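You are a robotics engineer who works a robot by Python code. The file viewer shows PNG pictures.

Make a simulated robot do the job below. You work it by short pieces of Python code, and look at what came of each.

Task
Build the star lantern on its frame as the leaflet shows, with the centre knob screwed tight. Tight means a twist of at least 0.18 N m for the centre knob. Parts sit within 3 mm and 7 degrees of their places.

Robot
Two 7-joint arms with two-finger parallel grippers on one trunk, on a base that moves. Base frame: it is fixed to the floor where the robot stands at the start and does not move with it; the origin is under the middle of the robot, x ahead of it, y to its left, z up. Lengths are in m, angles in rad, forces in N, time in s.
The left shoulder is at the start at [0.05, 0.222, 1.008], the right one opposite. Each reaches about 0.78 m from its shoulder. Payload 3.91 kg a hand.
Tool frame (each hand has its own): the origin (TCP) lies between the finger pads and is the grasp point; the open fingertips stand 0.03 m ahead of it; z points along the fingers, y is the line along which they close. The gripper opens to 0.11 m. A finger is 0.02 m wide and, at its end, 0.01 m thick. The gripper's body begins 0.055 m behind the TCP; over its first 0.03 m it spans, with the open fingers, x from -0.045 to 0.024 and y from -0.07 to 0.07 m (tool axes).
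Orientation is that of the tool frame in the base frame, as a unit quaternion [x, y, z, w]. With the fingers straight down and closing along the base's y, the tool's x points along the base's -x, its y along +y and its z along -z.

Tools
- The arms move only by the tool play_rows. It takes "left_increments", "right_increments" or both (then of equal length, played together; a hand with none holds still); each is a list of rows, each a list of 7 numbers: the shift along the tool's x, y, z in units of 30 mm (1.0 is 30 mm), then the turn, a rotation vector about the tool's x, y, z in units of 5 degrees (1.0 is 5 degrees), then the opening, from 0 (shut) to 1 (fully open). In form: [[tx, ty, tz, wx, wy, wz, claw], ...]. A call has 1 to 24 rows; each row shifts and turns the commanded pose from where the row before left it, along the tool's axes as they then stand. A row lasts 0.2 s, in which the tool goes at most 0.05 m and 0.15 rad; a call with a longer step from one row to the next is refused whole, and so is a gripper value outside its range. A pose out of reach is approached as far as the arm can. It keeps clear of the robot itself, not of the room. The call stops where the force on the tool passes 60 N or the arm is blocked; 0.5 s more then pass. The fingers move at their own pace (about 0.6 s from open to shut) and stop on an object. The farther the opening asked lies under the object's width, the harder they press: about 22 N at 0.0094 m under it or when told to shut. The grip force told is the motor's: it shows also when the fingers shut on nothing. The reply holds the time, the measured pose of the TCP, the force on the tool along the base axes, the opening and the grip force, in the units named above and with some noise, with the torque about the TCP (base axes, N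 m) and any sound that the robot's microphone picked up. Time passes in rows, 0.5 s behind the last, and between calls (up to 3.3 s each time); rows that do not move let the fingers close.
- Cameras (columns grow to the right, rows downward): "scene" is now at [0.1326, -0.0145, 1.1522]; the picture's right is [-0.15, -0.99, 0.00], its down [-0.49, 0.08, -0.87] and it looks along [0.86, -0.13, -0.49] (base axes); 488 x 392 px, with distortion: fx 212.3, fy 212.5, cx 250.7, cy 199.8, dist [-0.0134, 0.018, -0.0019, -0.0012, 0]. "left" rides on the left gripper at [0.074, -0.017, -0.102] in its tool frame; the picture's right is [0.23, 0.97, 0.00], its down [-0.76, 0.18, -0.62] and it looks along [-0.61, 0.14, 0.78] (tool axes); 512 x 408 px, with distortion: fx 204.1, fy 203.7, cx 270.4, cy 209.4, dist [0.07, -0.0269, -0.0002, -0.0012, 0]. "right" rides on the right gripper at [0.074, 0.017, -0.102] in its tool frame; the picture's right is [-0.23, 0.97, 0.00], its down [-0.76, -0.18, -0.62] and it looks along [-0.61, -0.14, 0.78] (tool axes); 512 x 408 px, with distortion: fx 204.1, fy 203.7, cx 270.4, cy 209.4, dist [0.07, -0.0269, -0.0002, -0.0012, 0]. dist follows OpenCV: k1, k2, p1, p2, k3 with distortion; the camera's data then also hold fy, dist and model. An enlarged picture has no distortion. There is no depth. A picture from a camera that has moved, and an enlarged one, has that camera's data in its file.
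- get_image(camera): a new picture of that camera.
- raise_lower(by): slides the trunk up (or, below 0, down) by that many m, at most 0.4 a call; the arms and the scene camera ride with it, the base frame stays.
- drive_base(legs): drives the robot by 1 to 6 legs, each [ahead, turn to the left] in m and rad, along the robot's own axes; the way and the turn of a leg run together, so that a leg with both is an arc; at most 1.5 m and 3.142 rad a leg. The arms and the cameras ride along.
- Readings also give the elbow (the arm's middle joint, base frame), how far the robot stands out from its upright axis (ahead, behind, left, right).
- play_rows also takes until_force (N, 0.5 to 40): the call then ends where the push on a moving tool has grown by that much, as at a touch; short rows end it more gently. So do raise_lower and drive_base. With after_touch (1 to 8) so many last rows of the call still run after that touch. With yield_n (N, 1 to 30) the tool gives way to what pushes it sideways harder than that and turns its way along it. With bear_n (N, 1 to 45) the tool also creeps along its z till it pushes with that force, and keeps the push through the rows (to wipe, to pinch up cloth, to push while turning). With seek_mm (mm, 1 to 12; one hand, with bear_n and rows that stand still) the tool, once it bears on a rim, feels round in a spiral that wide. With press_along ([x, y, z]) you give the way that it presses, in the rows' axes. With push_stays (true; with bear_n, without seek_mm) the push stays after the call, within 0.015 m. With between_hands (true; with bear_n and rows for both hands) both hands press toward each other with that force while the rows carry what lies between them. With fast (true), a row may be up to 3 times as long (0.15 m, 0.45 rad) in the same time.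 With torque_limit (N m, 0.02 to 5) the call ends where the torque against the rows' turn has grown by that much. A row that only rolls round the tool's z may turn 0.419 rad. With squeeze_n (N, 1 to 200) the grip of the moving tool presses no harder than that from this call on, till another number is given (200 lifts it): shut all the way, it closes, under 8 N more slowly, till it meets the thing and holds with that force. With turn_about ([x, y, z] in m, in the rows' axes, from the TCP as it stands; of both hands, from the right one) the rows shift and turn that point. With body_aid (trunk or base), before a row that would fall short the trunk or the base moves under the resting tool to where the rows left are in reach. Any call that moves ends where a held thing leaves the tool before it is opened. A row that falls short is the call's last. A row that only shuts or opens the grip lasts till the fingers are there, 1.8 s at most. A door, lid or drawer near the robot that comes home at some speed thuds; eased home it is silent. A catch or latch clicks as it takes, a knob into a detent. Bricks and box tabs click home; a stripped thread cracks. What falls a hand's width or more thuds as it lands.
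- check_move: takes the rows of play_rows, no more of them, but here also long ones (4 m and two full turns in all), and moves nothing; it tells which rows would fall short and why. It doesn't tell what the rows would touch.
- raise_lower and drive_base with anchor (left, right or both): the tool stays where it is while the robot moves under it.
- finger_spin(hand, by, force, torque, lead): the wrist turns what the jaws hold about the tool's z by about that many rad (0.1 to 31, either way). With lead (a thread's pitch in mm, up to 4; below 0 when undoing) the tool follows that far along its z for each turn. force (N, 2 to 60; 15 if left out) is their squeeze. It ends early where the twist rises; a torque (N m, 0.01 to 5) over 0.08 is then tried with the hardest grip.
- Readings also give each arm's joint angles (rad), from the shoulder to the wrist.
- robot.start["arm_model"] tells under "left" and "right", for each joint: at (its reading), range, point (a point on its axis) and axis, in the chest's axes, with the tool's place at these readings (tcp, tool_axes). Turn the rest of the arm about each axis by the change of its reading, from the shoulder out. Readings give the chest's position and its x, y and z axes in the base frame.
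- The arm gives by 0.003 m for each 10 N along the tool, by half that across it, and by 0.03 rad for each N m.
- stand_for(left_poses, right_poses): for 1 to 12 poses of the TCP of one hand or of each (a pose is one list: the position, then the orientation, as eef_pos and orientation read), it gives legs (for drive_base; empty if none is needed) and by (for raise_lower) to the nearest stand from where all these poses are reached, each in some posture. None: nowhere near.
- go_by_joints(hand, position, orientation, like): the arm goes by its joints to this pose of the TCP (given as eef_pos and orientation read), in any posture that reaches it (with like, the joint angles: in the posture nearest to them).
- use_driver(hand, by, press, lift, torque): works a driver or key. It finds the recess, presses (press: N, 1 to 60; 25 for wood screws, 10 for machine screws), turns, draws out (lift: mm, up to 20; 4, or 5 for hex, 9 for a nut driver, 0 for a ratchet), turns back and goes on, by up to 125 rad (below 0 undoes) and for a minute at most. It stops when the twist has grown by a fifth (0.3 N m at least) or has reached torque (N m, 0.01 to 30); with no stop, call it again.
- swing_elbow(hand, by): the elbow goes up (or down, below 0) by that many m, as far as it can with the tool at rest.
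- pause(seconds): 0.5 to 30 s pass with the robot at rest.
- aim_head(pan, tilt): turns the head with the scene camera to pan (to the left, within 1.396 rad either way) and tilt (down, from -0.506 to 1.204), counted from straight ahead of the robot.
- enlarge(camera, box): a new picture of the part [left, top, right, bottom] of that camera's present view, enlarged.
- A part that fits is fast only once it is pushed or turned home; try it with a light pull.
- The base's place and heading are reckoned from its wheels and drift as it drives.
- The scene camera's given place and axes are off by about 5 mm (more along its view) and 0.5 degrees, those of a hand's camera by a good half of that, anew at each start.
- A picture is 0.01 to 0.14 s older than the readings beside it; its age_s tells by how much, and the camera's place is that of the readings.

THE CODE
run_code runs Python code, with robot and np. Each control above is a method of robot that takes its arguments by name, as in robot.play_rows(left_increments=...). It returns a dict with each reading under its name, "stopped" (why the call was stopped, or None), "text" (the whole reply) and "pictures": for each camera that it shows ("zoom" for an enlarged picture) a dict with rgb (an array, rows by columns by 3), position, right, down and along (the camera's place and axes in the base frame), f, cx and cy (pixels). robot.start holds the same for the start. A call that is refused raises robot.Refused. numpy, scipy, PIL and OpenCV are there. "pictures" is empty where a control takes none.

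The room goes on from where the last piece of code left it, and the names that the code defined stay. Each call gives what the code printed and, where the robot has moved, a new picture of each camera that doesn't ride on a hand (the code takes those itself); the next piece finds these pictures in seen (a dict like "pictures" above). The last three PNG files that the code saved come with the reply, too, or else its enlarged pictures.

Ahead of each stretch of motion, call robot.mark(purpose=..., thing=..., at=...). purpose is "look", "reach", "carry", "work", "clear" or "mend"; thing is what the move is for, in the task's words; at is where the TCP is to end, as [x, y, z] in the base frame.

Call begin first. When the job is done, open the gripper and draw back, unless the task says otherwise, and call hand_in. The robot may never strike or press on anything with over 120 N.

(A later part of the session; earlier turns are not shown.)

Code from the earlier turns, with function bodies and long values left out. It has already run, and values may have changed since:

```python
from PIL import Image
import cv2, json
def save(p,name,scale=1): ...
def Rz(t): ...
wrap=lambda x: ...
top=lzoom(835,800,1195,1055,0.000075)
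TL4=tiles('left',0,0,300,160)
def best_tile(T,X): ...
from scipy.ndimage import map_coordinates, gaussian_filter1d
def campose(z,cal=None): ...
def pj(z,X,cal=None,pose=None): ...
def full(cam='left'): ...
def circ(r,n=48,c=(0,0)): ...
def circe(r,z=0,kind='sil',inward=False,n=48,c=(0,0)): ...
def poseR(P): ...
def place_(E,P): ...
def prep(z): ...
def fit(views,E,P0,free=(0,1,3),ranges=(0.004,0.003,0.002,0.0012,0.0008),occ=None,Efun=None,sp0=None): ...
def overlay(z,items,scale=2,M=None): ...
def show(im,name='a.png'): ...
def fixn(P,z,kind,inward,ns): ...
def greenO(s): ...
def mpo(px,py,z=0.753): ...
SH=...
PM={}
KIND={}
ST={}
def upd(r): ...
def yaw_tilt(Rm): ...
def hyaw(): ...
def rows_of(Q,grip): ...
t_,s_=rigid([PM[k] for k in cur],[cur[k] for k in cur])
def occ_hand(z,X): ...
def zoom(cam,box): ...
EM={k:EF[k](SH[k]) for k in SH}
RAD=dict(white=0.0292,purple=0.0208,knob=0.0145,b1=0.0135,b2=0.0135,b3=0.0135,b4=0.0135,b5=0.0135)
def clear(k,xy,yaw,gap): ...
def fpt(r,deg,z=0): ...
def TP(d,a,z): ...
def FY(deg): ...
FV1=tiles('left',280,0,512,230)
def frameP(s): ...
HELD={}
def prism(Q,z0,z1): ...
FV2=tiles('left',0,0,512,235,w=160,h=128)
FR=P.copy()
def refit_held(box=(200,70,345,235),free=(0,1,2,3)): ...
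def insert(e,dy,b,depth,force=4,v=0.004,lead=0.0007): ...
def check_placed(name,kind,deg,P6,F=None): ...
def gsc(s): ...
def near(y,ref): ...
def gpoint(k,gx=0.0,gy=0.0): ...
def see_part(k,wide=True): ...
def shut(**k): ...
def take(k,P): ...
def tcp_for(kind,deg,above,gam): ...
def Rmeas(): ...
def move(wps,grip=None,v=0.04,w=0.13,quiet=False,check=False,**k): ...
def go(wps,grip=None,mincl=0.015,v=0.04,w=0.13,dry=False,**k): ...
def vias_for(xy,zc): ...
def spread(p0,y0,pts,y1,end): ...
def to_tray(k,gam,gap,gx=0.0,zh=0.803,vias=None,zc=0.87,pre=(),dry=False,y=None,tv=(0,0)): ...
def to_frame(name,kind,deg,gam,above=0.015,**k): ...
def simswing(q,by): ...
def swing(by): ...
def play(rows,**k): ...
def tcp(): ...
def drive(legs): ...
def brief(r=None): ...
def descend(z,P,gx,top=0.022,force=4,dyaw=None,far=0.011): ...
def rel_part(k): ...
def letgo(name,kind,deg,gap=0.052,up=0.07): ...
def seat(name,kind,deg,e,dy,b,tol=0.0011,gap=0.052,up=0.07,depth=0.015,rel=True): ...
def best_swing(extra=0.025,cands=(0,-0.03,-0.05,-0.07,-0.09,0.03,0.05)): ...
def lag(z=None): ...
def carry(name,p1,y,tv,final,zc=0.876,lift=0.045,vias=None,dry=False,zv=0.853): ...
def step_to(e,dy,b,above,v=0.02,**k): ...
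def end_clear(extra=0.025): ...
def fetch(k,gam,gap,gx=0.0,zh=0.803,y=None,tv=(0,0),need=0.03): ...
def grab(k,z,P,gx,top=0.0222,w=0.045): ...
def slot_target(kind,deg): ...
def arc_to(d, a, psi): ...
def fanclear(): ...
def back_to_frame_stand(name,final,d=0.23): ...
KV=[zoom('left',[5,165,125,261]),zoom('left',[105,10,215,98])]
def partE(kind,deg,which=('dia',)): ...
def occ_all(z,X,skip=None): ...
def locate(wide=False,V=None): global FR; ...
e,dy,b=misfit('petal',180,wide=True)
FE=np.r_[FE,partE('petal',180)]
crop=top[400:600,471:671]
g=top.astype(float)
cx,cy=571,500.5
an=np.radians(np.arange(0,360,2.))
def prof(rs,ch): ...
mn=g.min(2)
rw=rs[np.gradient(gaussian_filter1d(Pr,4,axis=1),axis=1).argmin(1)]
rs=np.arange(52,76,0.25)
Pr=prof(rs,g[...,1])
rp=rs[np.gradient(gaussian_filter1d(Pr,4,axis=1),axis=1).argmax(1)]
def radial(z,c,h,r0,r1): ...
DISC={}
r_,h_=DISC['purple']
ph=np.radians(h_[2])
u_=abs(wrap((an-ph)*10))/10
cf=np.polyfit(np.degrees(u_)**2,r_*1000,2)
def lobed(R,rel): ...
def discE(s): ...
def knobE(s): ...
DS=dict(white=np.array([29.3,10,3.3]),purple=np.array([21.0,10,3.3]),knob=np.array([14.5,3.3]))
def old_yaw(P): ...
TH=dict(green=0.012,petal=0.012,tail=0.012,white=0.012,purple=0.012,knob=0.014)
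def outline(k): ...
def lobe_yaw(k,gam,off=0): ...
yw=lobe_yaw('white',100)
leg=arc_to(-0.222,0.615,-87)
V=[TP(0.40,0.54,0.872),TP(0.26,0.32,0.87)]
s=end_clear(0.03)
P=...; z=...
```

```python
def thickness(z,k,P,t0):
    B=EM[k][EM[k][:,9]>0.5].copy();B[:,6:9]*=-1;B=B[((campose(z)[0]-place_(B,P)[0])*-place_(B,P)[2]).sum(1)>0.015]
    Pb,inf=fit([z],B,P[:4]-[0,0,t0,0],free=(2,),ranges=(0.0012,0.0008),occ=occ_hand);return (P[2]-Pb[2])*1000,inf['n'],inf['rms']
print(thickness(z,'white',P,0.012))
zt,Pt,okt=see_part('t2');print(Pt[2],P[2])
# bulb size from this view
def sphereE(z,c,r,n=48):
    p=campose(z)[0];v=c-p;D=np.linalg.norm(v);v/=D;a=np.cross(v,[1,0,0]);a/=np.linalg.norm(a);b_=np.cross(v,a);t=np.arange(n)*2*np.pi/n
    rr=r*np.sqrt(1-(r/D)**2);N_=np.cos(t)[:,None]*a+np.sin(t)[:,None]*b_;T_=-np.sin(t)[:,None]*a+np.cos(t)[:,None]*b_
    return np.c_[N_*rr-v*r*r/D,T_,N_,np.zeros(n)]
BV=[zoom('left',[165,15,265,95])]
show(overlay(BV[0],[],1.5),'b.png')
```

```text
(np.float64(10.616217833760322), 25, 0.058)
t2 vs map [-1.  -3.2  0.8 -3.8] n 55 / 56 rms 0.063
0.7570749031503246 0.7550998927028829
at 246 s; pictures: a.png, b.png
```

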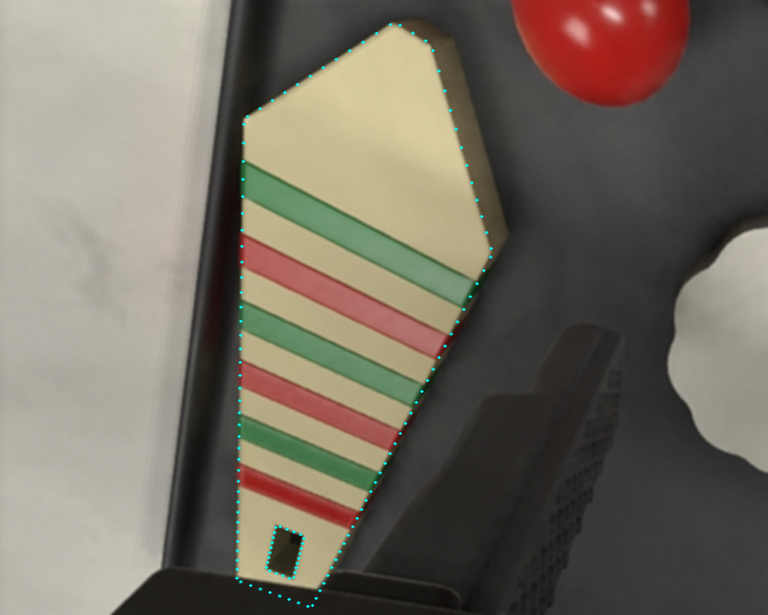

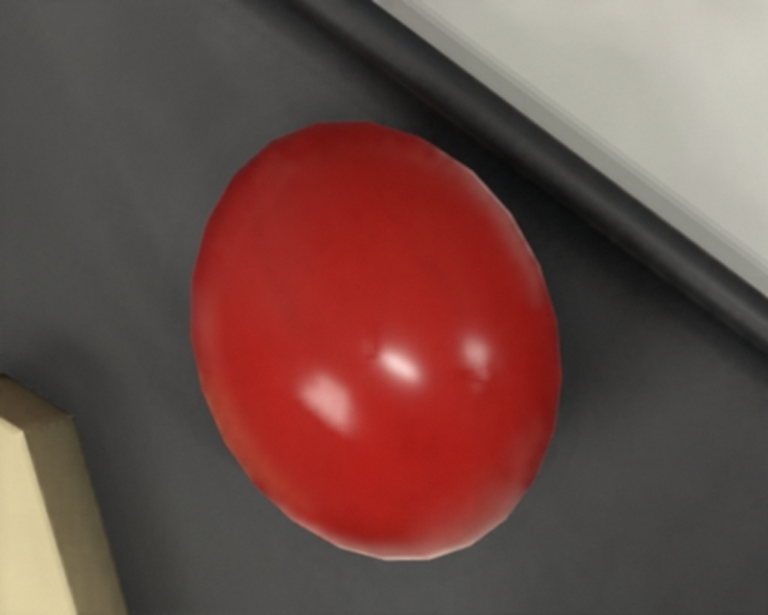

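```python
DS['white'][0]=29.05;DS['white'][2]=3.3;EM['white']=discE(DS['white']);TH['white']=0.0107;TH['purple']=0.0107;PM['white'][2]=0.7555
lib18=r'''
ZPOST=0.059
def slot_target(kind,deg):
    if kind=='green': return np.r_[Rz(np.radians(deg))@[0.078,0,0.012]],deg
    if kind=='petal': return np.r_[Rz(np.radians(deg))@[0.0641,0,0.0245]],deg
    if kind=='tail': return np.array([0.128,np.sign(deg)*0.0849,0.012]),0
    return np.array([0,0,ZPOST]),deg
def tcp_for(kind,deg,above,gam):
    t,yd=slot_target(kind,deg);Rp=Rz(FR[3]+np.radians(yd));top=FR[:3]+Rz(FR[3])@t+[0,0,TH[kind]+above]
    Rt=Rp@HELD['R'].T;y,tv=yaw_tilt(Rt);return top-Rt@HELD['t'],near(y,FY(gam)),tv
def misfit(kind,deg,wide=False):
    z,P=refit_held();P6,V=locate(wide);t,yd=slot_target(kind,deg)
    if kind in DS: P6=P6.copy();Rf=poseR(P6);tgt=P6[:3]+Rf@[0,0,0.02]+Rz(P6[3])@[0,0,t[2]-0.02]
    else: Rf=poseR(P6);tgt=P6[:3]+Rf@t
    b=P[:3]+poseR(P)@[0,0,-TH[kind]];e=tgt-b;dy=wrap(P6[3]+np.radians(yd)-P[3])
    if kind=='knob': dy=0.0
    print('to go (part axes, mm)',(Rz(-P[3])@e*1000).round(2),'yaw %.2f'%np.degrees(dy),'part tilt',np.degrees(P[4:6]).round(2))
    ST['last']=(z,P,P6,V);return e,dy,b
'''
open('/tmp/lib18.py','w').write(lib18);exec(lib18)
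z,P,ok=see_part('white')
if grab('white',z,P,0.0,top=0.0225,w=0.0555):
    back_to_frame_stand('white disc',fpt(0,0,0.808))
    p1,y,tv=tcp_for('white',108,0.02,108);carry('white disc',p1,y,tv,p1-[0,0,0.054],lift=0,vias=[TP(0.28,0.42,0.875),TP(0.40,0.60,0.885)],zc=0.89)
    e,dy,b=misfit('white',108,wide=True)
    show(overlay(zoom('left',[60,0,480,235]),[(FE,ST['last'][2]),(EM['white'],ST['last'][1])],2.2),'b.png')
```

```text
white vs map [-0.9 -3.1  0.1 -5.2] n 88 / 88 rms 0.038
descend [ -0.5  -1.8 -31.2] lag [-0.3 -1.3  1.1] yaw -0.3
t 247.9 tcp d,a [0.08  0.078] z 0.7781 gam 110.2 tilt [ 0.1 -0.1] dp [ 0.1 -0.7  0. ] dv [ 0.08 -0.13  0.24] F [1.4, 0.0, -1.3] T [0.0, 0.01, 0.01] gap 0.0687 0.0
   q [1.309, 0.562, -1.745, 0.981, 1.559, -1.189, 2.265] elbow z 1.0785 H 1.1481 clear [0.13  0.198 0.401] stop: 
white vs map [ 0.1 -1.5 -0.5 -8.3] n 87 / 87 rms 0.037
in tool [ 0.8 -0.2 21.5] yaw -0.3
gap 0.0529 grip 21.5 F [-0.1, -0.4, 0.6]
in hand [ 0.92 -0.02 21.34] yaw 0.1 62 0.046
0.0529
sim rows 4 w 0.13 cl [0.127 0.192 0.373] err 0.0000 q [ 1.47  0.75 -1.74  1.33  1.55 -1.32  2.41] marg 0.59 step 0.05 elz 1.121 | every row is in reach
t 250.2 tcp d,a [0.08  0.111] z 0.8599 gam 110.2 tilt [ 0.2 -0.1] dp [ 3.1  1.4 -0.1] dv [ 0.18 -0.03 -0.17] F [0.5, 1.1, -0.3] T [0.02, -0.01, -0.01] gap 0.0529 22.3
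   q [1.487, 0.754, -1.758, 1.351, 1.566, -1.319, 2.423] elbow z 1.1202 H 1.1456 clear [0.125 0.192 0.37 ] stop: 
   end error [ 0.5  0.2 -0. ]
leg -0.093 0.118 -> d -0.229
stand d,a [-0.23   0.705] psi -80.1 None
t 251.6 tcp d,a [0.125 0.239] z 0.8593 gam 116.8 tilt [ 0.1 -0. ] dp [ 3.1  1.4 -0.1] dv [ 0.18 -0.03 -0.17] F [0.2, 0.1, 1.0] T [0.02, 0.01, -0.03] gap 0.0529 21.5
   q [1.482, 0.752, -1.758, 1.351, 1.562, -1.316, 2.423] elbow z 1.1216 H 1.147 clear [0.073 0.096 0.239] stop: 
sim rows 21 w 0.13 cl [0.072 0.075 0.075] err 0.0000 q [ 1.6   2.44 -1.89  1.3   1.63 -1.27  0.52] marg 0.11 step 0.04 elz 1.135 | every row is in reach
t 256.8 tcp d,a [0.437 0.89 ] z 0.8619 gam 107.9 tilt [ 0.1 -0.1] dp [-0.5 -2.1  0.3] dv [-0.02 -0.11 -0.02] F [0.1, 1.0, 0.0] T [-0.01, 0.01, 0.01] gap 0.0529 21.5
   q [1.597, 2.436, -1.894, 1.3, 1.632, -1.272, 0.524] elbow z 1.136 H 1.1474 clear [0.079 0.076 0.151] stop: 
   end error [-0.2 -0.9  0.1]
held [ 0.87 -0.08 21.42] chg [-0.05 -0.06  0.08] n 59 rms 0.057
frame moved [-0.2 -1.2 -0.7] yaw -0.24 tilt [-0.09 -0.04] n 591 / 629 rms 0.169
to go (part axes, mm) [ -0.95   1.11 -19.72] yaw -0.11 part tilt [-0.04 -0.09]
at 257 s; pictures: scene, a.png, b.png
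```

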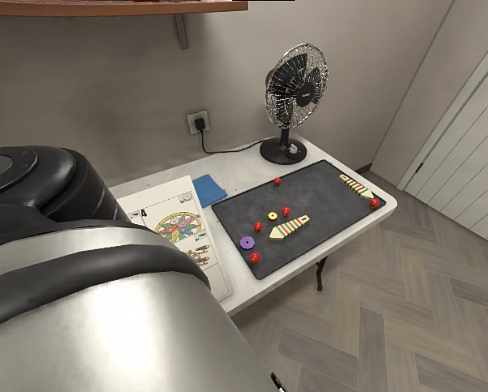

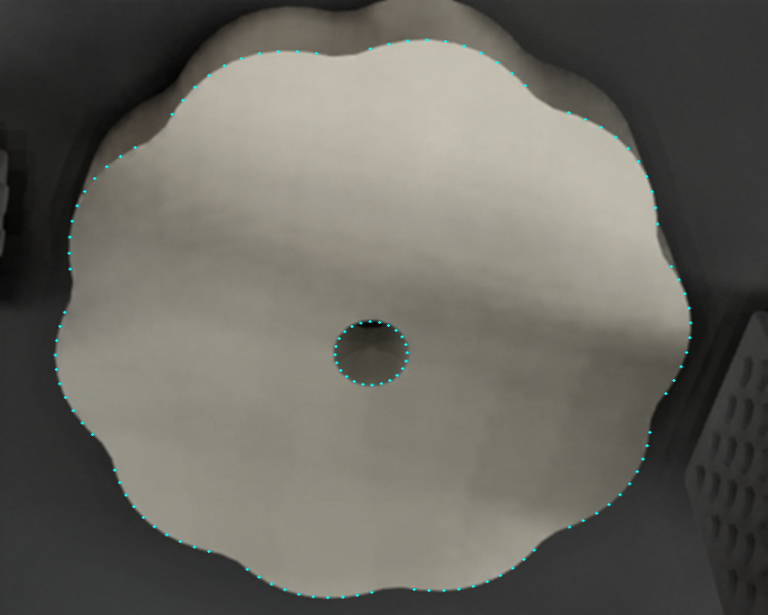

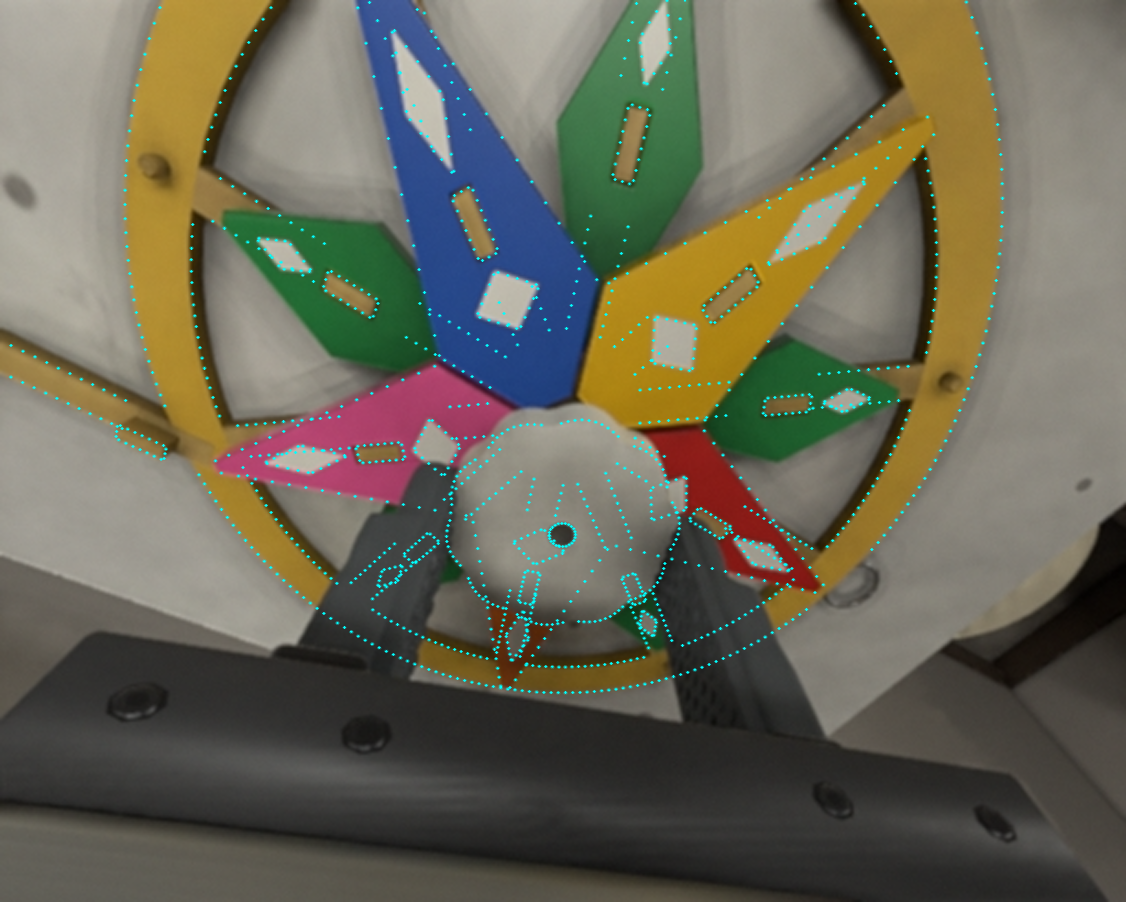

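```python
import inspect
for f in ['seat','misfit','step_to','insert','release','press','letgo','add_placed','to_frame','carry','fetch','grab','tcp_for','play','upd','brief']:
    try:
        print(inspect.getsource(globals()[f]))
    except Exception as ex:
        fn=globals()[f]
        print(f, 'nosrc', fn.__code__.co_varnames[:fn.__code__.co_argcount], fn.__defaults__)
print(e,dy,b)
p=full(); save(p,'now',2)
```

```text
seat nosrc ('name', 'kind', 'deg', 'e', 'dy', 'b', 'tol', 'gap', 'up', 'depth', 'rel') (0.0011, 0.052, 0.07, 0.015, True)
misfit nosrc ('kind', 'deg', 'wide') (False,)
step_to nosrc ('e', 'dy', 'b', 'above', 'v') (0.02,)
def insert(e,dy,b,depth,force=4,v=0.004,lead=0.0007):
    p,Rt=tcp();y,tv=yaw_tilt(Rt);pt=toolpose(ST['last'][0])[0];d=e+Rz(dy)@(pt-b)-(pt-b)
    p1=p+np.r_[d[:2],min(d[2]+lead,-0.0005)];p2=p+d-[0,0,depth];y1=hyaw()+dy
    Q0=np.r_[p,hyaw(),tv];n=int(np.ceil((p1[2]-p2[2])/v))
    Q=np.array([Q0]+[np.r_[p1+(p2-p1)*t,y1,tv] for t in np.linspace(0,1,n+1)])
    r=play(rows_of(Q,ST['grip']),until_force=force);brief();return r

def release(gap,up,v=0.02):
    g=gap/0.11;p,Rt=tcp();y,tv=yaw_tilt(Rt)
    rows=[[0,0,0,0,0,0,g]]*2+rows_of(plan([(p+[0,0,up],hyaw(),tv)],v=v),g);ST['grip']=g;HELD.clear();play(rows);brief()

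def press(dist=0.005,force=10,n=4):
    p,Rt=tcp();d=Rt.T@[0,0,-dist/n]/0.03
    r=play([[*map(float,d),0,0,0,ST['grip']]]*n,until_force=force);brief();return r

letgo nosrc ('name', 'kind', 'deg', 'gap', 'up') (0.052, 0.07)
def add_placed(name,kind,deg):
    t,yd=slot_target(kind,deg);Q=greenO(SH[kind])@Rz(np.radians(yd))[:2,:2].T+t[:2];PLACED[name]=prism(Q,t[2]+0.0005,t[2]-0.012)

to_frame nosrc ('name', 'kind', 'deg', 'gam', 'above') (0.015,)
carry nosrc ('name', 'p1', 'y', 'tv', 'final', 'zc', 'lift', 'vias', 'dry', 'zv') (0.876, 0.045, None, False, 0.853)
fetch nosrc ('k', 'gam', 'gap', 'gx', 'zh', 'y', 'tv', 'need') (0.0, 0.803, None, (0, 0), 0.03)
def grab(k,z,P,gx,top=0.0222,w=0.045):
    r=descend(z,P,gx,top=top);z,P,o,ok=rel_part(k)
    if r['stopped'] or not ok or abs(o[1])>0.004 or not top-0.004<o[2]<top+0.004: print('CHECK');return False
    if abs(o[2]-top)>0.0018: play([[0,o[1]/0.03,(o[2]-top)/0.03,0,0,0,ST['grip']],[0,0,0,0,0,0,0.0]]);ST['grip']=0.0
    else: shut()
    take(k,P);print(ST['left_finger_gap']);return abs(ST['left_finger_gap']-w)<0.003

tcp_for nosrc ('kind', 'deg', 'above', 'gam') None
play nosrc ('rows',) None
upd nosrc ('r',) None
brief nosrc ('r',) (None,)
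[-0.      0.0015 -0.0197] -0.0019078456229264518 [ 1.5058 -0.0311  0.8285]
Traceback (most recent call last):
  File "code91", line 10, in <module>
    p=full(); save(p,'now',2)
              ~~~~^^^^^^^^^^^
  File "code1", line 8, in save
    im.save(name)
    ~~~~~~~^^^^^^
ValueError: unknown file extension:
at 257 s; pictures: none, as the robot has not moved
```

```python
import dis
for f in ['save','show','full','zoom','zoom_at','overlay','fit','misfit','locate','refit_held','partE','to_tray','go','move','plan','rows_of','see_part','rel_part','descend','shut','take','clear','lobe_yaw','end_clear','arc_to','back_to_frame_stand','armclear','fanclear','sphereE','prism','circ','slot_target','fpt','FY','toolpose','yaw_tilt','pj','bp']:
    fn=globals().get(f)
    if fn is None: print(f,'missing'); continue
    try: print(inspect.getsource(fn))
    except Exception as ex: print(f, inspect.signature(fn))
p=full(); save(p,'now.png',2)
```

```text
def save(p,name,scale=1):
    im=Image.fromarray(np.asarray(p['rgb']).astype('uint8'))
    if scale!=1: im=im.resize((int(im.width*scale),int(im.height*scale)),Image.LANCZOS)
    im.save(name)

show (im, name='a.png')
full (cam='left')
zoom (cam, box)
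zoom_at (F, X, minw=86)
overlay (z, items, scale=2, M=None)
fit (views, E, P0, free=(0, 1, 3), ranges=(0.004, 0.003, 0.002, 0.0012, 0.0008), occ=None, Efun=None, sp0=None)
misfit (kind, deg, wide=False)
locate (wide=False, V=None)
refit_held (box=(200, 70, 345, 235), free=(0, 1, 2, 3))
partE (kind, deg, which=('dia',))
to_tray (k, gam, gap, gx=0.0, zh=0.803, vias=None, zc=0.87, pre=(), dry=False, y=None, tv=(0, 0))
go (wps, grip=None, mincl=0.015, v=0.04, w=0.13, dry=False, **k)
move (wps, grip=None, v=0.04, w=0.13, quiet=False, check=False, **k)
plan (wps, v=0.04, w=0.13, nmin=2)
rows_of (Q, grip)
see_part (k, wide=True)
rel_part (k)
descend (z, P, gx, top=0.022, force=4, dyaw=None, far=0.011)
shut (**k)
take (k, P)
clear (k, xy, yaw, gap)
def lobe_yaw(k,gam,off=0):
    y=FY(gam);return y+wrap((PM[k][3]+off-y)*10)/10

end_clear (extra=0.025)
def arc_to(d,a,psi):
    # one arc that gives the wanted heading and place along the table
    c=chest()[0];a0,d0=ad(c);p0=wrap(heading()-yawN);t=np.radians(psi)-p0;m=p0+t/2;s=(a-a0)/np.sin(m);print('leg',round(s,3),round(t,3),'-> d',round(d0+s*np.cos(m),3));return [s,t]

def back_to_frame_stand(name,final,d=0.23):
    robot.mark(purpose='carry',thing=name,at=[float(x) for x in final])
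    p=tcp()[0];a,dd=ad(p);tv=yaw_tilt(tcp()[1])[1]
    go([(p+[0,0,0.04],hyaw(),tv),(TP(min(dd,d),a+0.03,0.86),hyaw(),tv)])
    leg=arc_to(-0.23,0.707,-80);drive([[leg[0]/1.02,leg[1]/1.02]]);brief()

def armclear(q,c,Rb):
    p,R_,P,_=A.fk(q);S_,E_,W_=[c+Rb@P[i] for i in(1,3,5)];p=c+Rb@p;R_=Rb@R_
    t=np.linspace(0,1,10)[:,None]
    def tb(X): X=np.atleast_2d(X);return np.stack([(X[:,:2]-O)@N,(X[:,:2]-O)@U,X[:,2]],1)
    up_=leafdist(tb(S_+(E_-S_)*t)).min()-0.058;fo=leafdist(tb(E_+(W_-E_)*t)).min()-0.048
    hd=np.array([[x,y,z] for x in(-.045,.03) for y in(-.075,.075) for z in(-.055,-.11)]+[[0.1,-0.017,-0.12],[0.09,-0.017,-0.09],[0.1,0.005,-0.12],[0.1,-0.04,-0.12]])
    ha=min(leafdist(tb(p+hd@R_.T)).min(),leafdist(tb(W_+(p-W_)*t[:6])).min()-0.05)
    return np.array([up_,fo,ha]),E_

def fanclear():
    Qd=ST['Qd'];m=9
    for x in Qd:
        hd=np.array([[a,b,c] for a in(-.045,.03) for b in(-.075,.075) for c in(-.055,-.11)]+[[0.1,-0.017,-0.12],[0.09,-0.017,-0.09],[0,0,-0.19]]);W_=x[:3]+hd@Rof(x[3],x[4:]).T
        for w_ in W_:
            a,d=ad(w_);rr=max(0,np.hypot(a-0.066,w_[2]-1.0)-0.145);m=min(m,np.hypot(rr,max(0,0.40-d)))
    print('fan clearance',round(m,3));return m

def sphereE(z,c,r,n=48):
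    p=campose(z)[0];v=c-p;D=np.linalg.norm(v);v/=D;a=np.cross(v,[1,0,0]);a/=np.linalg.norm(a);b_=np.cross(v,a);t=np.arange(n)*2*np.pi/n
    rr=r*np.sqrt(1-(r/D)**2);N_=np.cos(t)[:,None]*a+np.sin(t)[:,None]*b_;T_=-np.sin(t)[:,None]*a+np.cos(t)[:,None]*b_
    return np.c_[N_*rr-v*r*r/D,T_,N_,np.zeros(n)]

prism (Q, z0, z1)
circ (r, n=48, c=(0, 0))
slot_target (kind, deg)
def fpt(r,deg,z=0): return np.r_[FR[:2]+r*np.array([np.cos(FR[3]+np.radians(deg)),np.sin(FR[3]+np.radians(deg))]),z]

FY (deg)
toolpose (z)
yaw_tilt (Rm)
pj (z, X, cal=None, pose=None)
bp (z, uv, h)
at 257 s; pictures: now.png
```

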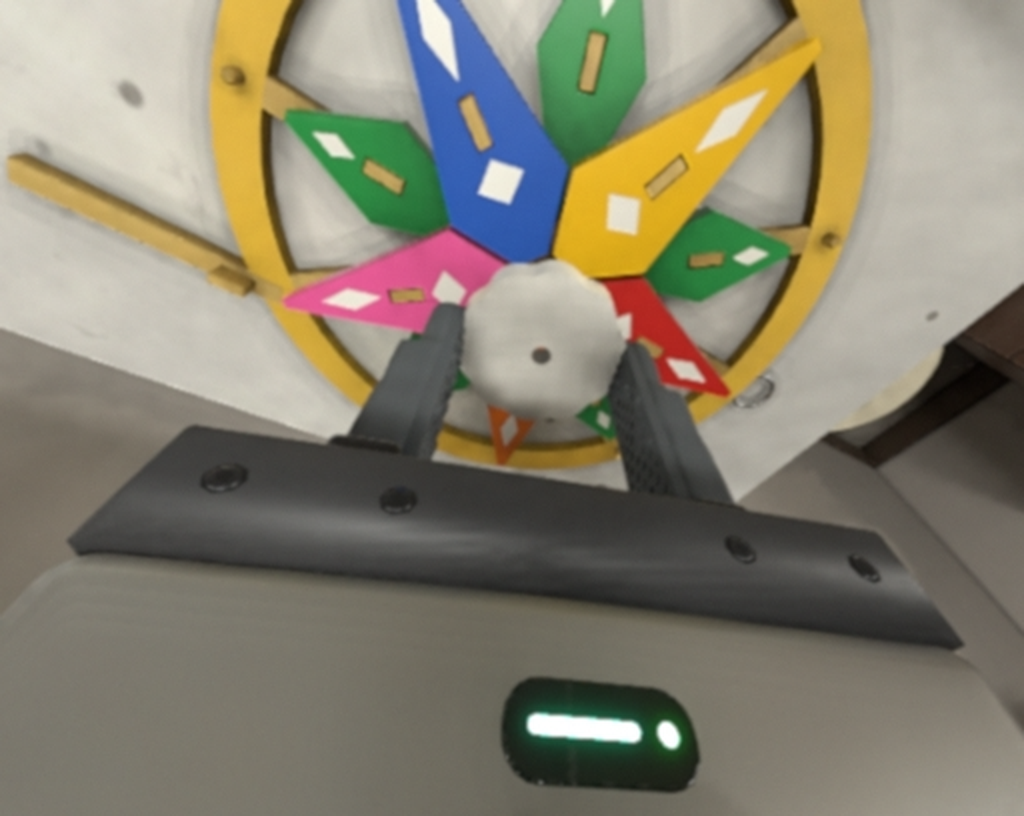

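```python
p0=tcp()[0]
robot.mark(purpose='carry',thing='white disc',at=[float(x) for x in p0+e-[0,0,0.0345]])
step_to(e,dy,b,0.003)
e,dy,b=misfit('white',108);print(e*1000,np.degrees(dy),b,FR)
```

```text
t 257.6 tcp d,a [0.437 0.891] z 0.8454 gam 108.0 tilt [ 0.1 -0.1] dp [ 0.5 -1.4  0.6] dv [-0.02 -0.09 -0.17] F [0.3, -1.0, 0.3] T [0.01, 0.01, 0.0] gap 0.0529 22.2
   q [1.63, 2.429, -1.939, 1.283, 1.621, -1.244, 0.511] elbow z 1.1267 H 1.1474 clear [0.071 0.067 0.148] stop: 
held [ 0.97 -0.1  21.26] chg [ 0.1  -0.02 -0.16] n 59 rms 0.036
frame moved [0.9 0.3 0.3] yaw 0.05 tilt [-0.12 -0.1 ] n 525 / 553 rms 0.149
to go (part axes, mm) [ 0.06  0.32 -3.99] yaw 0.23 part tilt [-0.02 -0.05]
[ 0.2524  0.2044 -3.9888] 0.2254403646861611 [ 1.5064 -0.0295  0.8131] [ 1.5067 -0.0294  0.7501 -2.5947]
at 258 s; pictures: scene, 1056_zoom.png, 1057_zoom.png, 1058_zoom.png
```

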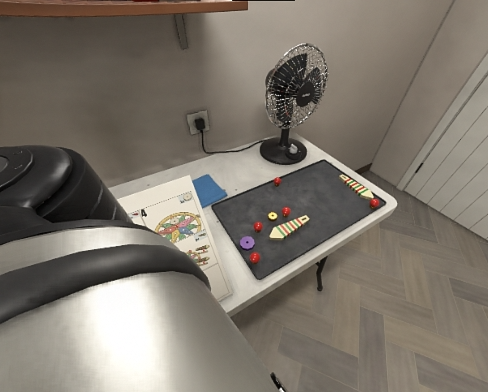

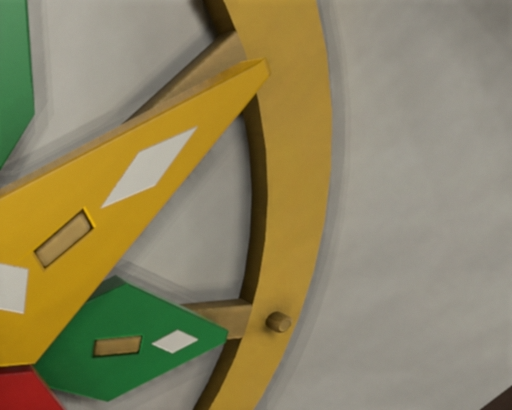

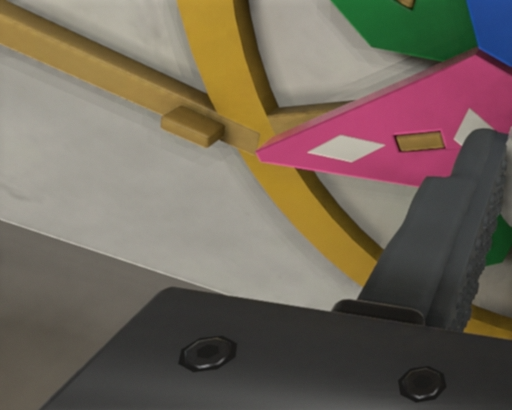

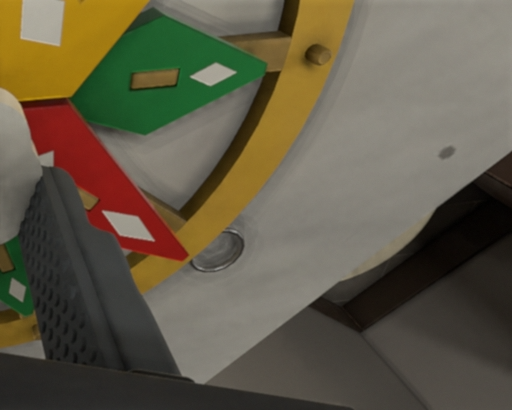

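```python
r=insert(e,dy,b,0.0375,force=4)
e,dy,b=misfit('white',108);print(e*1000,np.degrees(dy),b,FR)
p=full(); save(p,'now.png',2)
```

```text
t 259.3 tcp d,a [0.436 0.892] z 0.8315 gam 108.2 tilt [0. 0.] dp [0.6 0.2 0. ] dv [-0.08  0.07  0.14] F [0.3, -0.4, 0.5] T [0.02, 0.03, 0.01] gap 0.0529 22.0
   q [1.662, 2.423, -1.983, 1.258, 1.613, -1.216, 0.51] elbow z 1.1186 H 1.1474 clear [0.063 0.059 0.146] stop: stopped in row 6 (left hand): the force on the tool changed by as much as w
held [ 1.01 -0.12 21.19] chg [ 0.04 -0.02 -0.07] n 61 rms 0.037
frame moved [-0.9 -0.9 -0.4] yaw -0.09 tilt [-0.09 -0.12] n 483 / 511 rms 0.137
to go (part axes, mm) [-0.04 -0.78 11.1 ] yaw -0.35 part tilt [ 0.02 -0.11]
[-0.5356 -0.5685 11.1028] -0.3518491760909131 [ 1.5063 -0.0297  0.7976] [ 1.5058 -0.0303  0.7498 -2.5962]
at 259 s; pictures: scene, now.png
```

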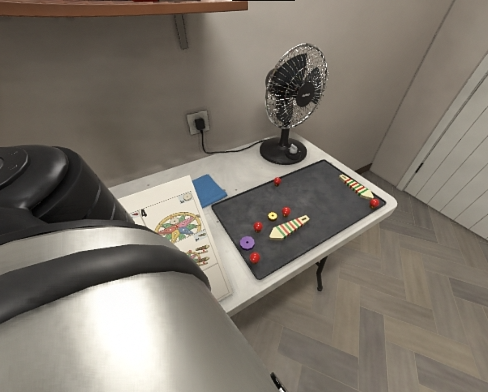

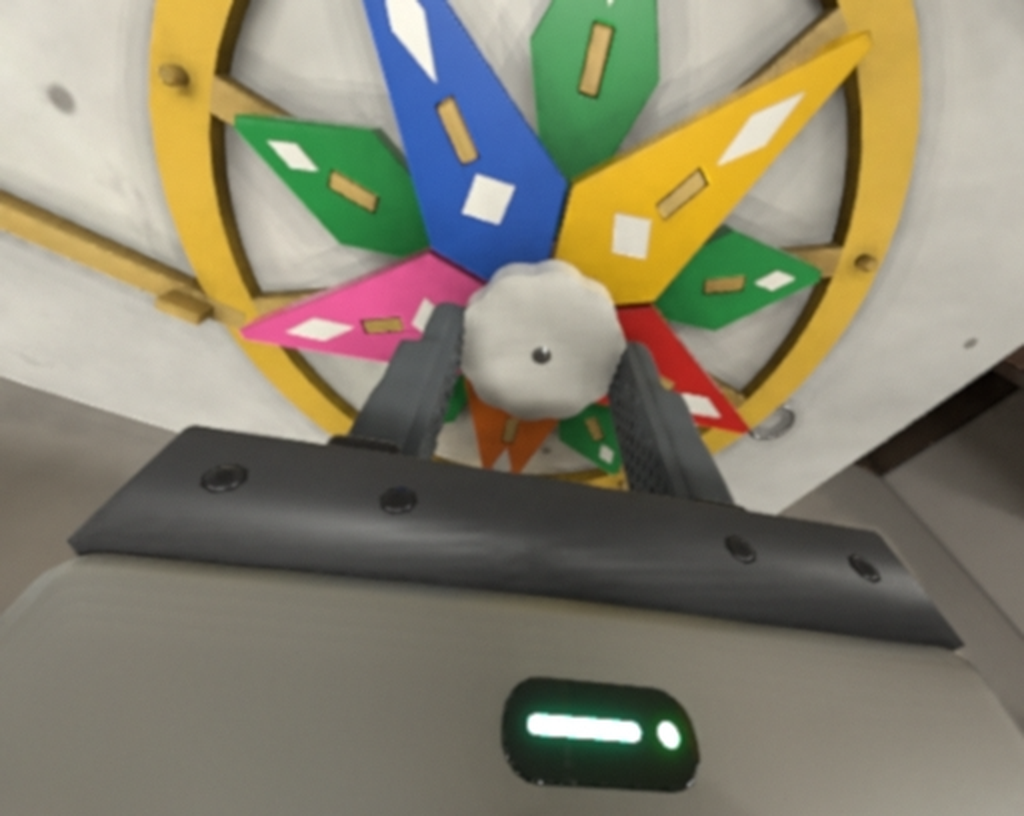

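```python
p,Rt=tcp();y,tv=yaw_tilt(Rt)
n=7;p2=p+np.r_[e[:2]*0.5,-0.026]
Q=np.array([np.r_[p+(p2-p)*t,hyaw(),tv] for t in np.linspace(0,1,n+1)])
r=play(rows_of(Q,ST['grip']),until_force=7);brief();print(r['text'][:600])
e,dy,b=misfit('white',108);print(e*1000,np.degrees(dy),b,FR)
p=full(); save(p,'now.png',2)
```

```text
t 260.2 tcp d,a [0.436 0.891] z 0.8304 gam 108.3 tilt [0. 0.] dp [-0.5 -0.7  0. ] dv [-0.07  0.06  0.12] F [-0.4, -0.4, 1.4] T [0.02, 0.0, 0.01] gap 0.0529 21.8
   q [1.662, 2.423, -1.983, 1.26, 1.613, -1.215, 0.511] elbow z 1.1186 H 1.1474 clear [0.063 0.059 0.146] stop: stopped in row 2 (left hand): the force on the tool changed by as much as w
clock: 260.2
left_eef_pos: [1.5064, -0.0296, 0.8304]
left_orientation: [0.345, 0.939, 0.0, 0.0]
left_ft_force: [-0.4, -0.4, 1.4]
left_torque: [0.02, 0.0, 0.01]
left_finger_gap: 0.0529
left_gripper_force: 21.8
left_joint angles: [1.662, 2.423, -1.983, 1.26, 1.613, -1.215, 0.511]
left_elbow: [1.3933, 0.2214, 1.1186]
right_eef_pos: [0.6194, 0.236, 1.1561]
right_orientation: [0.927, 0.375, 0.0, 0.0]
right_ft_force: [-0.2, -0.4, -0.4]
right_torque: [0.01, -0.02, -0.04]
right_finger_gap: 0.1098
right_gripper_force: 0.1
right_joint angles: [1.815, 0.564, -1.196, 1.768, -1.241, 2.011, -1.822]
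right_el
held [ 0.99 -0.11 21.2 ] chg [-0.02  0.01  0.01] n 62 rms 0.042
frame moved [0.7 2.  1.7] yaw 0.15 tilt [-0.13 -0.1 ] n 495 / 512 rms 0.121
to go (part axes, mm) [ 0.07 -0.09 11.44] yaw -0.36 part tilt [ 0.   -0.09]
[-0.0044 -0.1129 11.4437] -0.3581874892897992 [ 1.5065 -0.0281  0.799 ] [ 1.5065 -0.0283  0.7515 -2.5937]
at 260 s; pictures: scene, now.png
```

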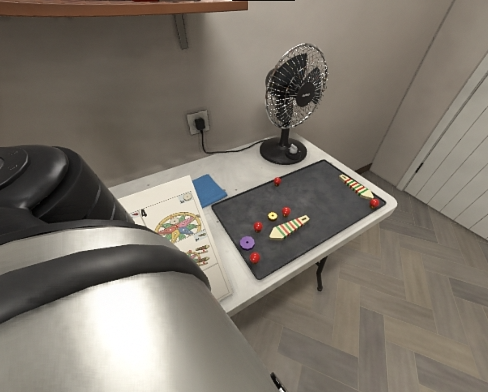

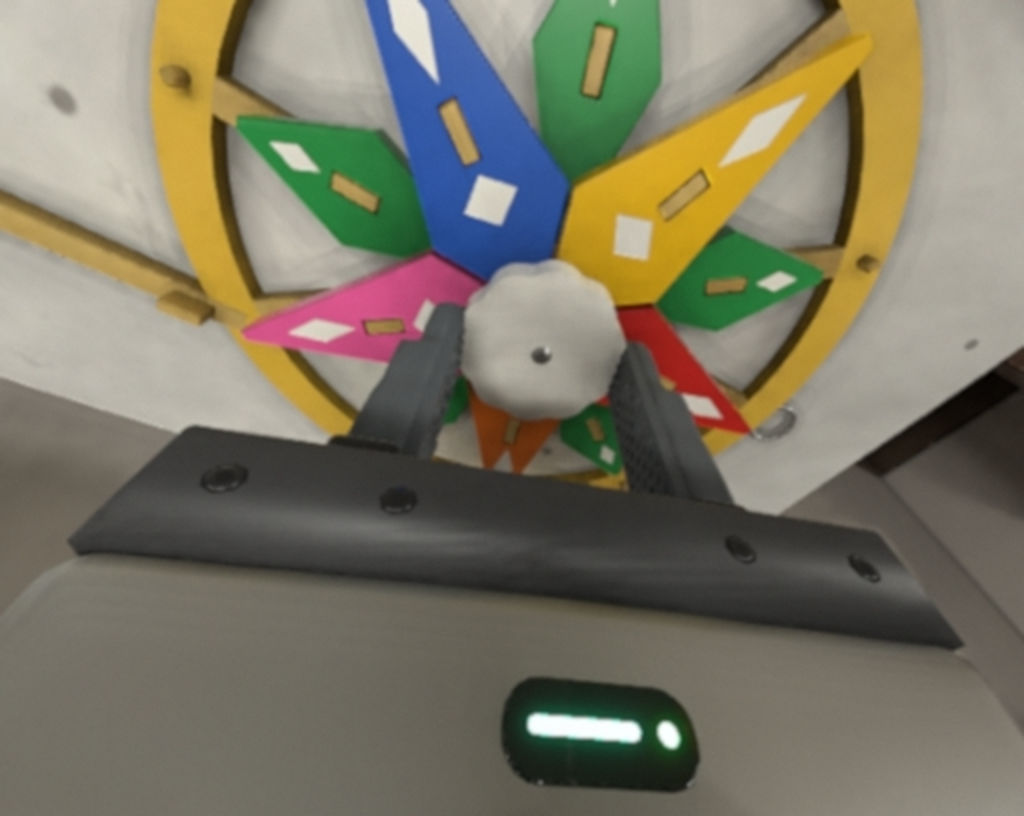

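```python
z=zoom('left',(250,158,292,196)); save(z,'h1.png',2)
print(z['rgb'].shape)
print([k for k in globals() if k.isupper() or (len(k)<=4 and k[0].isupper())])
print(ZPOST, HELD, DS.get('white'))
```

```text
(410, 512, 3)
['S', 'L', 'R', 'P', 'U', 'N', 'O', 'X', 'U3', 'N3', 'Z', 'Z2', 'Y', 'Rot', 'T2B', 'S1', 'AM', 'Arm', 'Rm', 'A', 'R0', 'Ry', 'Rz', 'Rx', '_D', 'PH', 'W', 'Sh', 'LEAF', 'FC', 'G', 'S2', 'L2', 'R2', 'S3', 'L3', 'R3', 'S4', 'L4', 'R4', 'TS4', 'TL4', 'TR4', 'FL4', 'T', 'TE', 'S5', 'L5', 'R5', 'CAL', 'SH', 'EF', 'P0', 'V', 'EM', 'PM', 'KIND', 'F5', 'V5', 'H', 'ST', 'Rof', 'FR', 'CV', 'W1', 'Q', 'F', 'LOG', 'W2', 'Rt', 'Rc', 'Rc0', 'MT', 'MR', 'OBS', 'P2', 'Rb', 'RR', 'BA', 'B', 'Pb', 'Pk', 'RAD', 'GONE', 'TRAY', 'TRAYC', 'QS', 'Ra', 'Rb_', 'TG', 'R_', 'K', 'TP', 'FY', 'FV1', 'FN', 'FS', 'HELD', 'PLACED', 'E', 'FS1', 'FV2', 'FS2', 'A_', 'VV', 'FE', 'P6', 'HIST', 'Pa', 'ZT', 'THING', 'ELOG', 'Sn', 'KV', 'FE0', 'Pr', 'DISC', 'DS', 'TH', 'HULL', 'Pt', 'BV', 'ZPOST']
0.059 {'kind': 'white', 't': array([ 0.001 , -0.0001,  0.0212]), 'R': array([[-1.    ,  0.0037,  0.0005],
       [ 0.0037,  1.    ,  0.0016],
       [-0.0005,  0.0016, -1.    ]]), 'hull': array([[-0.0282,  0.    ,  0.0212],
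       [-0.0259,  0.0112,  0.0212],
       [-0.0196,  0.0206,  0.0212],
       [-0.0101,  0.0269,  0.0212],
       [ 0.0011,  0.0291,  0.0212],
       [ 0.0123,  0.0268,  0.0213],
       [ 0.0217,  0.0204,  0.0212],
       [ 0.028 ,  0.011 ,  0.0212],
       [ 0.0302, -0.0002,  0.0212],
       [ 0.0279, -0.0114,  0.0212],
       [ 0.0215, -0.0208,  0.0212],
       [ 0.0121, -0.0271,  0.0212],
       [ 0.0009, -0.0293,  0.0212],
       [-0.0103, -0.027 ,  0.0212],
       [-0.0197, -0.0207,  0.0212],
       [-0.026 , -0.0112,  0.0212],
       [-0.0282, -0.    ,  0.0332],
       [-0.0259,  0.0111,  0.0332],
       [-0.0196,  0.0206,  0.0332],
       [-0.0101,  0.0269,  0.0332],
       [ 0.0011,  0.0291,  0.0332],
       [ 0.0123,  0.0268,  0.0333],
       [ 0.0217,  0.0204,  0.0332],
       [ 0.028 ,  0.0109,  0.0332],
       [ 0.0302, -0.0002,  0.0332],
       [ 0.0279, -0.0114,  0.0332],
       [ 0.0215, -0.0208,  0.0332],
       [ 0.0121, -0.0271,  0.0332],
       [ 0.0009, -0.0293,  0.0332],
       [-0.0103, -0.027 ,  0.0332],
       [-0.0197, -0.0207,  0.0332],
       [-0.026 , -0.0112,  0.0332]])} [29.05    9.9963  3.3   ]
at 260 s; pictures: h1.png
```

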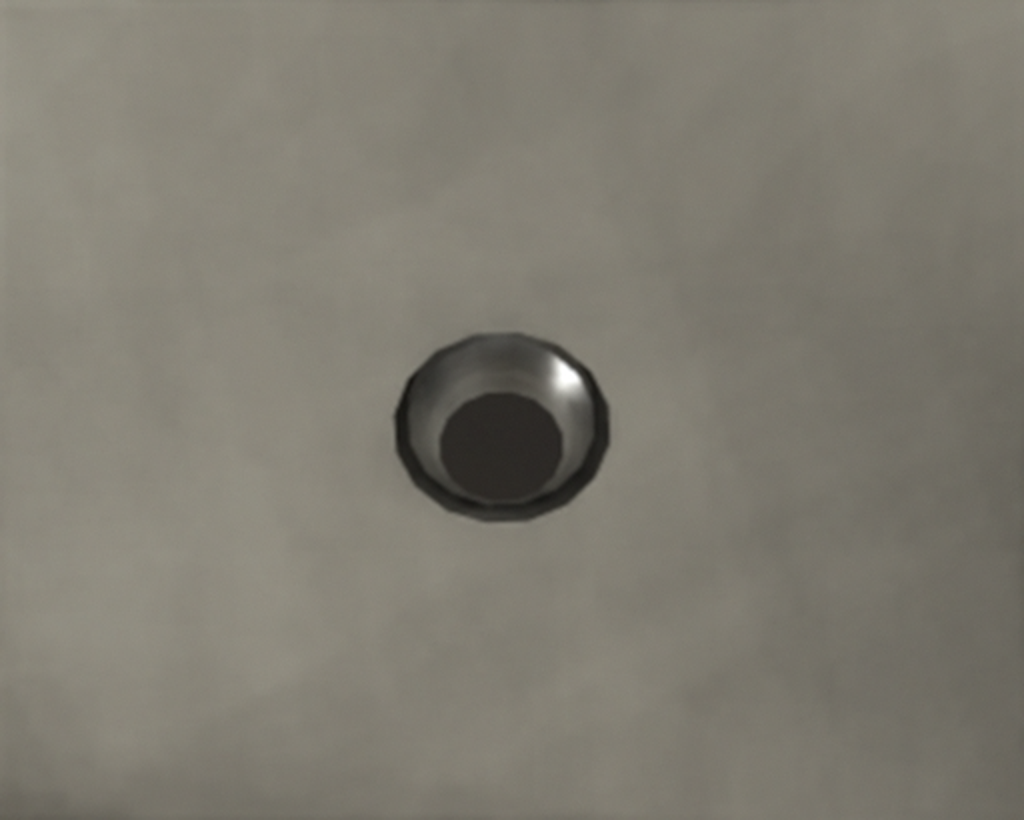

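```python
def desc(v):
    if isinstance(v,dict) and 'rgb' in v: return 'pic f=%.0f'%v['f']
    if isinstance(v,(list,tuple)): return [desc(x) for x in v][:8]
    if isinstance(v,dict): return {k:desc(x) for k,x in list(v.items())[:8]}
    return type(v).__name__
cands=[]
def walk(n,v,d=0):
    if isinstance(v,dict) and 'rgb' in v and 'f' in v: cands.append((n,v));return
    if d>2: return
    if isinstance(v,(list,tuple)):
        for i,x in enumerate(v[:60]): walk(f'{n}[{i}]',x,d+1)
    elif isinstance(v,dict):
        for k,x in list(v.items())[:60]: walk(f'{n}[{k!r}]',x,d+1)
for k,v in list(globals().items()):
    if k not in('cands','robot','seen') and not k.startswith('__'): walk(k,v)
X=np.array([[FR[0],FR[1],FR[2]+0.046]])
for n,v in cands:
    try:
        c=np.array(v['position']);w=X[0]-c;zc=w@np.array(v['along']);u=v['cx']+v['f']*(w@np.array(v['right']))/zc;vv=v['cy']+v['f']*(w@np.array(v['down']))/zc
        if zc>0 and 0<u<v['rgb'].shape[1] and 0<vv<v['rgb'].shape[0] and v['f']/zc>2000: print(n,round(v['f']/zc/1000,1),'px/mm',round(u),round(vv))
    except Exception as ex: pass
import os,glob;print(os.getcwd(),len(glob.glob('*.png')),[f for f in glob.glob('*.png') if 'zoom' not in f][:80])
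```

```text
z 14.4 px/mm 243 181
zz 4.9 px/mm 237 116
ST['last'][0] 3.4 px/mm 249 257
FV1[10] 4.9 px/mm 238 370
FV1[11] 4.9 px/mm 237 116
FV2[6] 5.7 px/mm 214 180
FV2[7] 5.7 px/mm 214 16
VV[6] 5.7 px/mm 214 180
VV[7] 5.7 px/mm 214 16
/workdir/runs/start0 5 ['a.png', 'h1.png', 'now.png', 'c.png', 'b.png']
at 260 s; pictures: none, as the robot has not moved
```

```python
def crop(z,u,v,w,h,s):
    im=Image.fromarray(z['rgb'].astype('uint8')).crop((u-w,v-h,u+w,v+h));return im.resize((2*w*s,2*h*s),Image.BICUBIC)
a1=crop(FV2[6],214,180,70,110,4);a2=crop(FV1[11],237,116,70,110,4)
im=Image.new('RGB',(a1.width*2,a1.height));im.paste(a1,(0,0));im.paste(a2,(a1.width,0));im.save('a.png')
for z in(FV2[6],FV1[11]): print(z['position'],z['along'])
```

```text
[ 1.4883 -0.0305  0.9418] [ 0.2852 -0.5524 -0.7832]
[ 1.285  -0.0275  0.9924] [ 0.2984 -0.5486 -0.7811]
at 260 s; pictures: a.png
```

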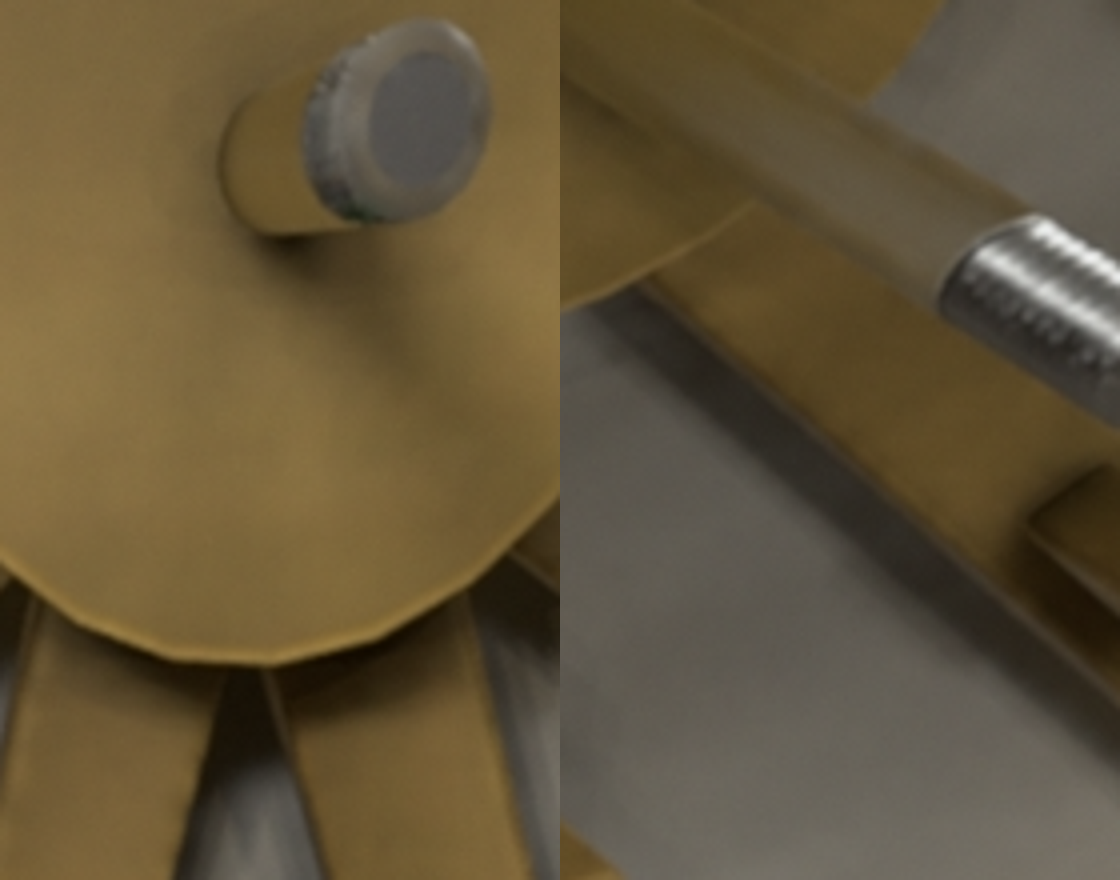

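```python
p0=tcp()[0]
robot.mark(purpose='work',thing='white disc',at=[float(x) for x in p0-[0,0,0.023]])
def resync():
    ST['pc']=np.array(ST['left_eef_pos']);ST['Rc']=Rmeas();ST['yawc']=hyaw_meas() if 'hyaw_meas' in globals() else ST['yawc']
r=robot.play_rows(left_increments=[[0,0,0,0,0,0,0.0]]*3,bear_n=9,seek_mm=1.5);upd(r)
print(r['text'][:1500]);print(r['stopped'])
print({k:ST[k] for k in('pc','yawc','grip')})
```

```text
clock: 278.8
left_eef_pos: [1.5065, -0.0288, 0.8084]
left_orientation: [0.354, 0.935, 0.001, 0.001]
left_ft_force: [0.8, -0.4, 7.7]
left_mean force: [0.22, 0.14, 7.01]
left_torque: [0.04, 0.03, -0.03]
left_finger_gap: 0.0529
left_gripper_force: 22.2
left_joint angles: [1.712, 2.405, -2.053, 1.218, 1.604, -1.171, 0.482]
left_elbow: [1.3924, 0.2107, 1.1091]
right_eef_pos: [0.619, 0.2365, 1.156]
right_orientation: [0.927, 0.375, 0.0, 0.0]
right_ft_force: [0.3, -0.4, 0.1]
right_mean force: [0.05, 0.01, 0.0]
right_torque: [0.01, 0.0, -0.01]
right_finger_gap: 0.1098
right_gripper_force: 0.1
right_joint angles: [1.815, 0.564, -1.196, 1.768, -1.241, 2.011, -1.822]
right_elbow: [0.5078, 0.4668, 1.2193]
left joints allow a turn about the tool's z of: [3.491, -2.443]
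the left tool went since the first touch: [0.0006, -0.0001, 0.0]
trunk travel left (down, up): [-0.39, 0.093]
robot x, y, heading: [0.9777, 0.4159, -2.375]
stands out: [0.429, 0.293, 0.733, 0.434]
chest position: [0.9781, 0.4157, 1.1464]
chest axes: [[-0.7183, -0.6957, 0.0001], [0.6957, -0.7183, 0.0007], [-0.0004, 0.0006, 1.0]]
head pan, tilt: [0.85, 0.801]
stops so far: 2
None
{'pc': array([ 1.5068, -0.029 ,  0.8304]), 'yawc': np.float64(-0.7102057239284321), 'grip': 0.0}
at 279 s; pictures: scene
```

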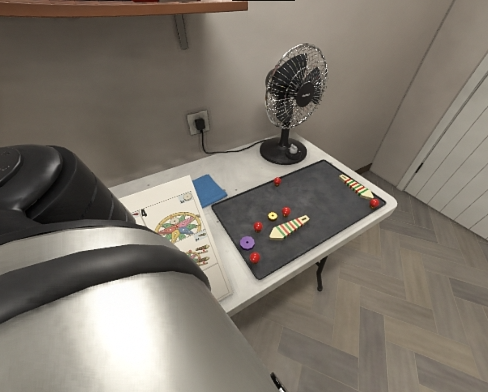

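```python
def resync():
    Rm_=Rmeas();y_,_=yaw_tilt(Rm_);ST['yawc']=ST['yawc']+wrap(y_-ST['yawc']);ST['pc']=np.array(ST['left_eef_pos']);ST['Rc']=Rm_
resync();brief()
e,dy,b=misfit('white',108);print(e*1000,np.degrees(dy),b,FR)
p=full(); save(p,'now.png',2)
z=zoom('left',(235,140,315,215)); save(z,'h1.png',2)
```

```text
t 278.8 tcp d,a [0.435 0.892] z 0.8084 gam 107.1 tilt [ 0.1 -0.1] dp [-0.5 -0.7  0. ] dv [-0.07  0.06  0.12] F [0.8, -0.4, 7.7] T [0.04, 0.03, -0.03] gap 0.0529 22.2
   q [1.712, 2.405, -2.053, 1.218, 1.604, -1.171, 0.482] elbow z 1.1091 H 1.1464 clear [0.051 0.047 0.144] stop: 
    ['the left tool went since the first touch: [0.0006, -0.0001, 0.0]']
held [ 1.2  -0.14 20.93] chg [ 0.21 -0.03 -0.28] n 55 rms 0.041
frame moved [-0.2 -1.6  0. ] yaw -0.42 tilt [-0.11  0.07] n 456 / 478 rms 0.118
to go (part axes, mm) [ 0.39  0.16 33.38] yaw 0.46 part tilt [-0.15 -0.03]
[ 0.3964 -0.1435 33.3834] 0.46313604063535696 [ 1.506  -0.0297  0.7771] [ 1.5063 -0.0299  0.7515 -2.6011]
at 279 s; pictures: now.png, h1.png
```

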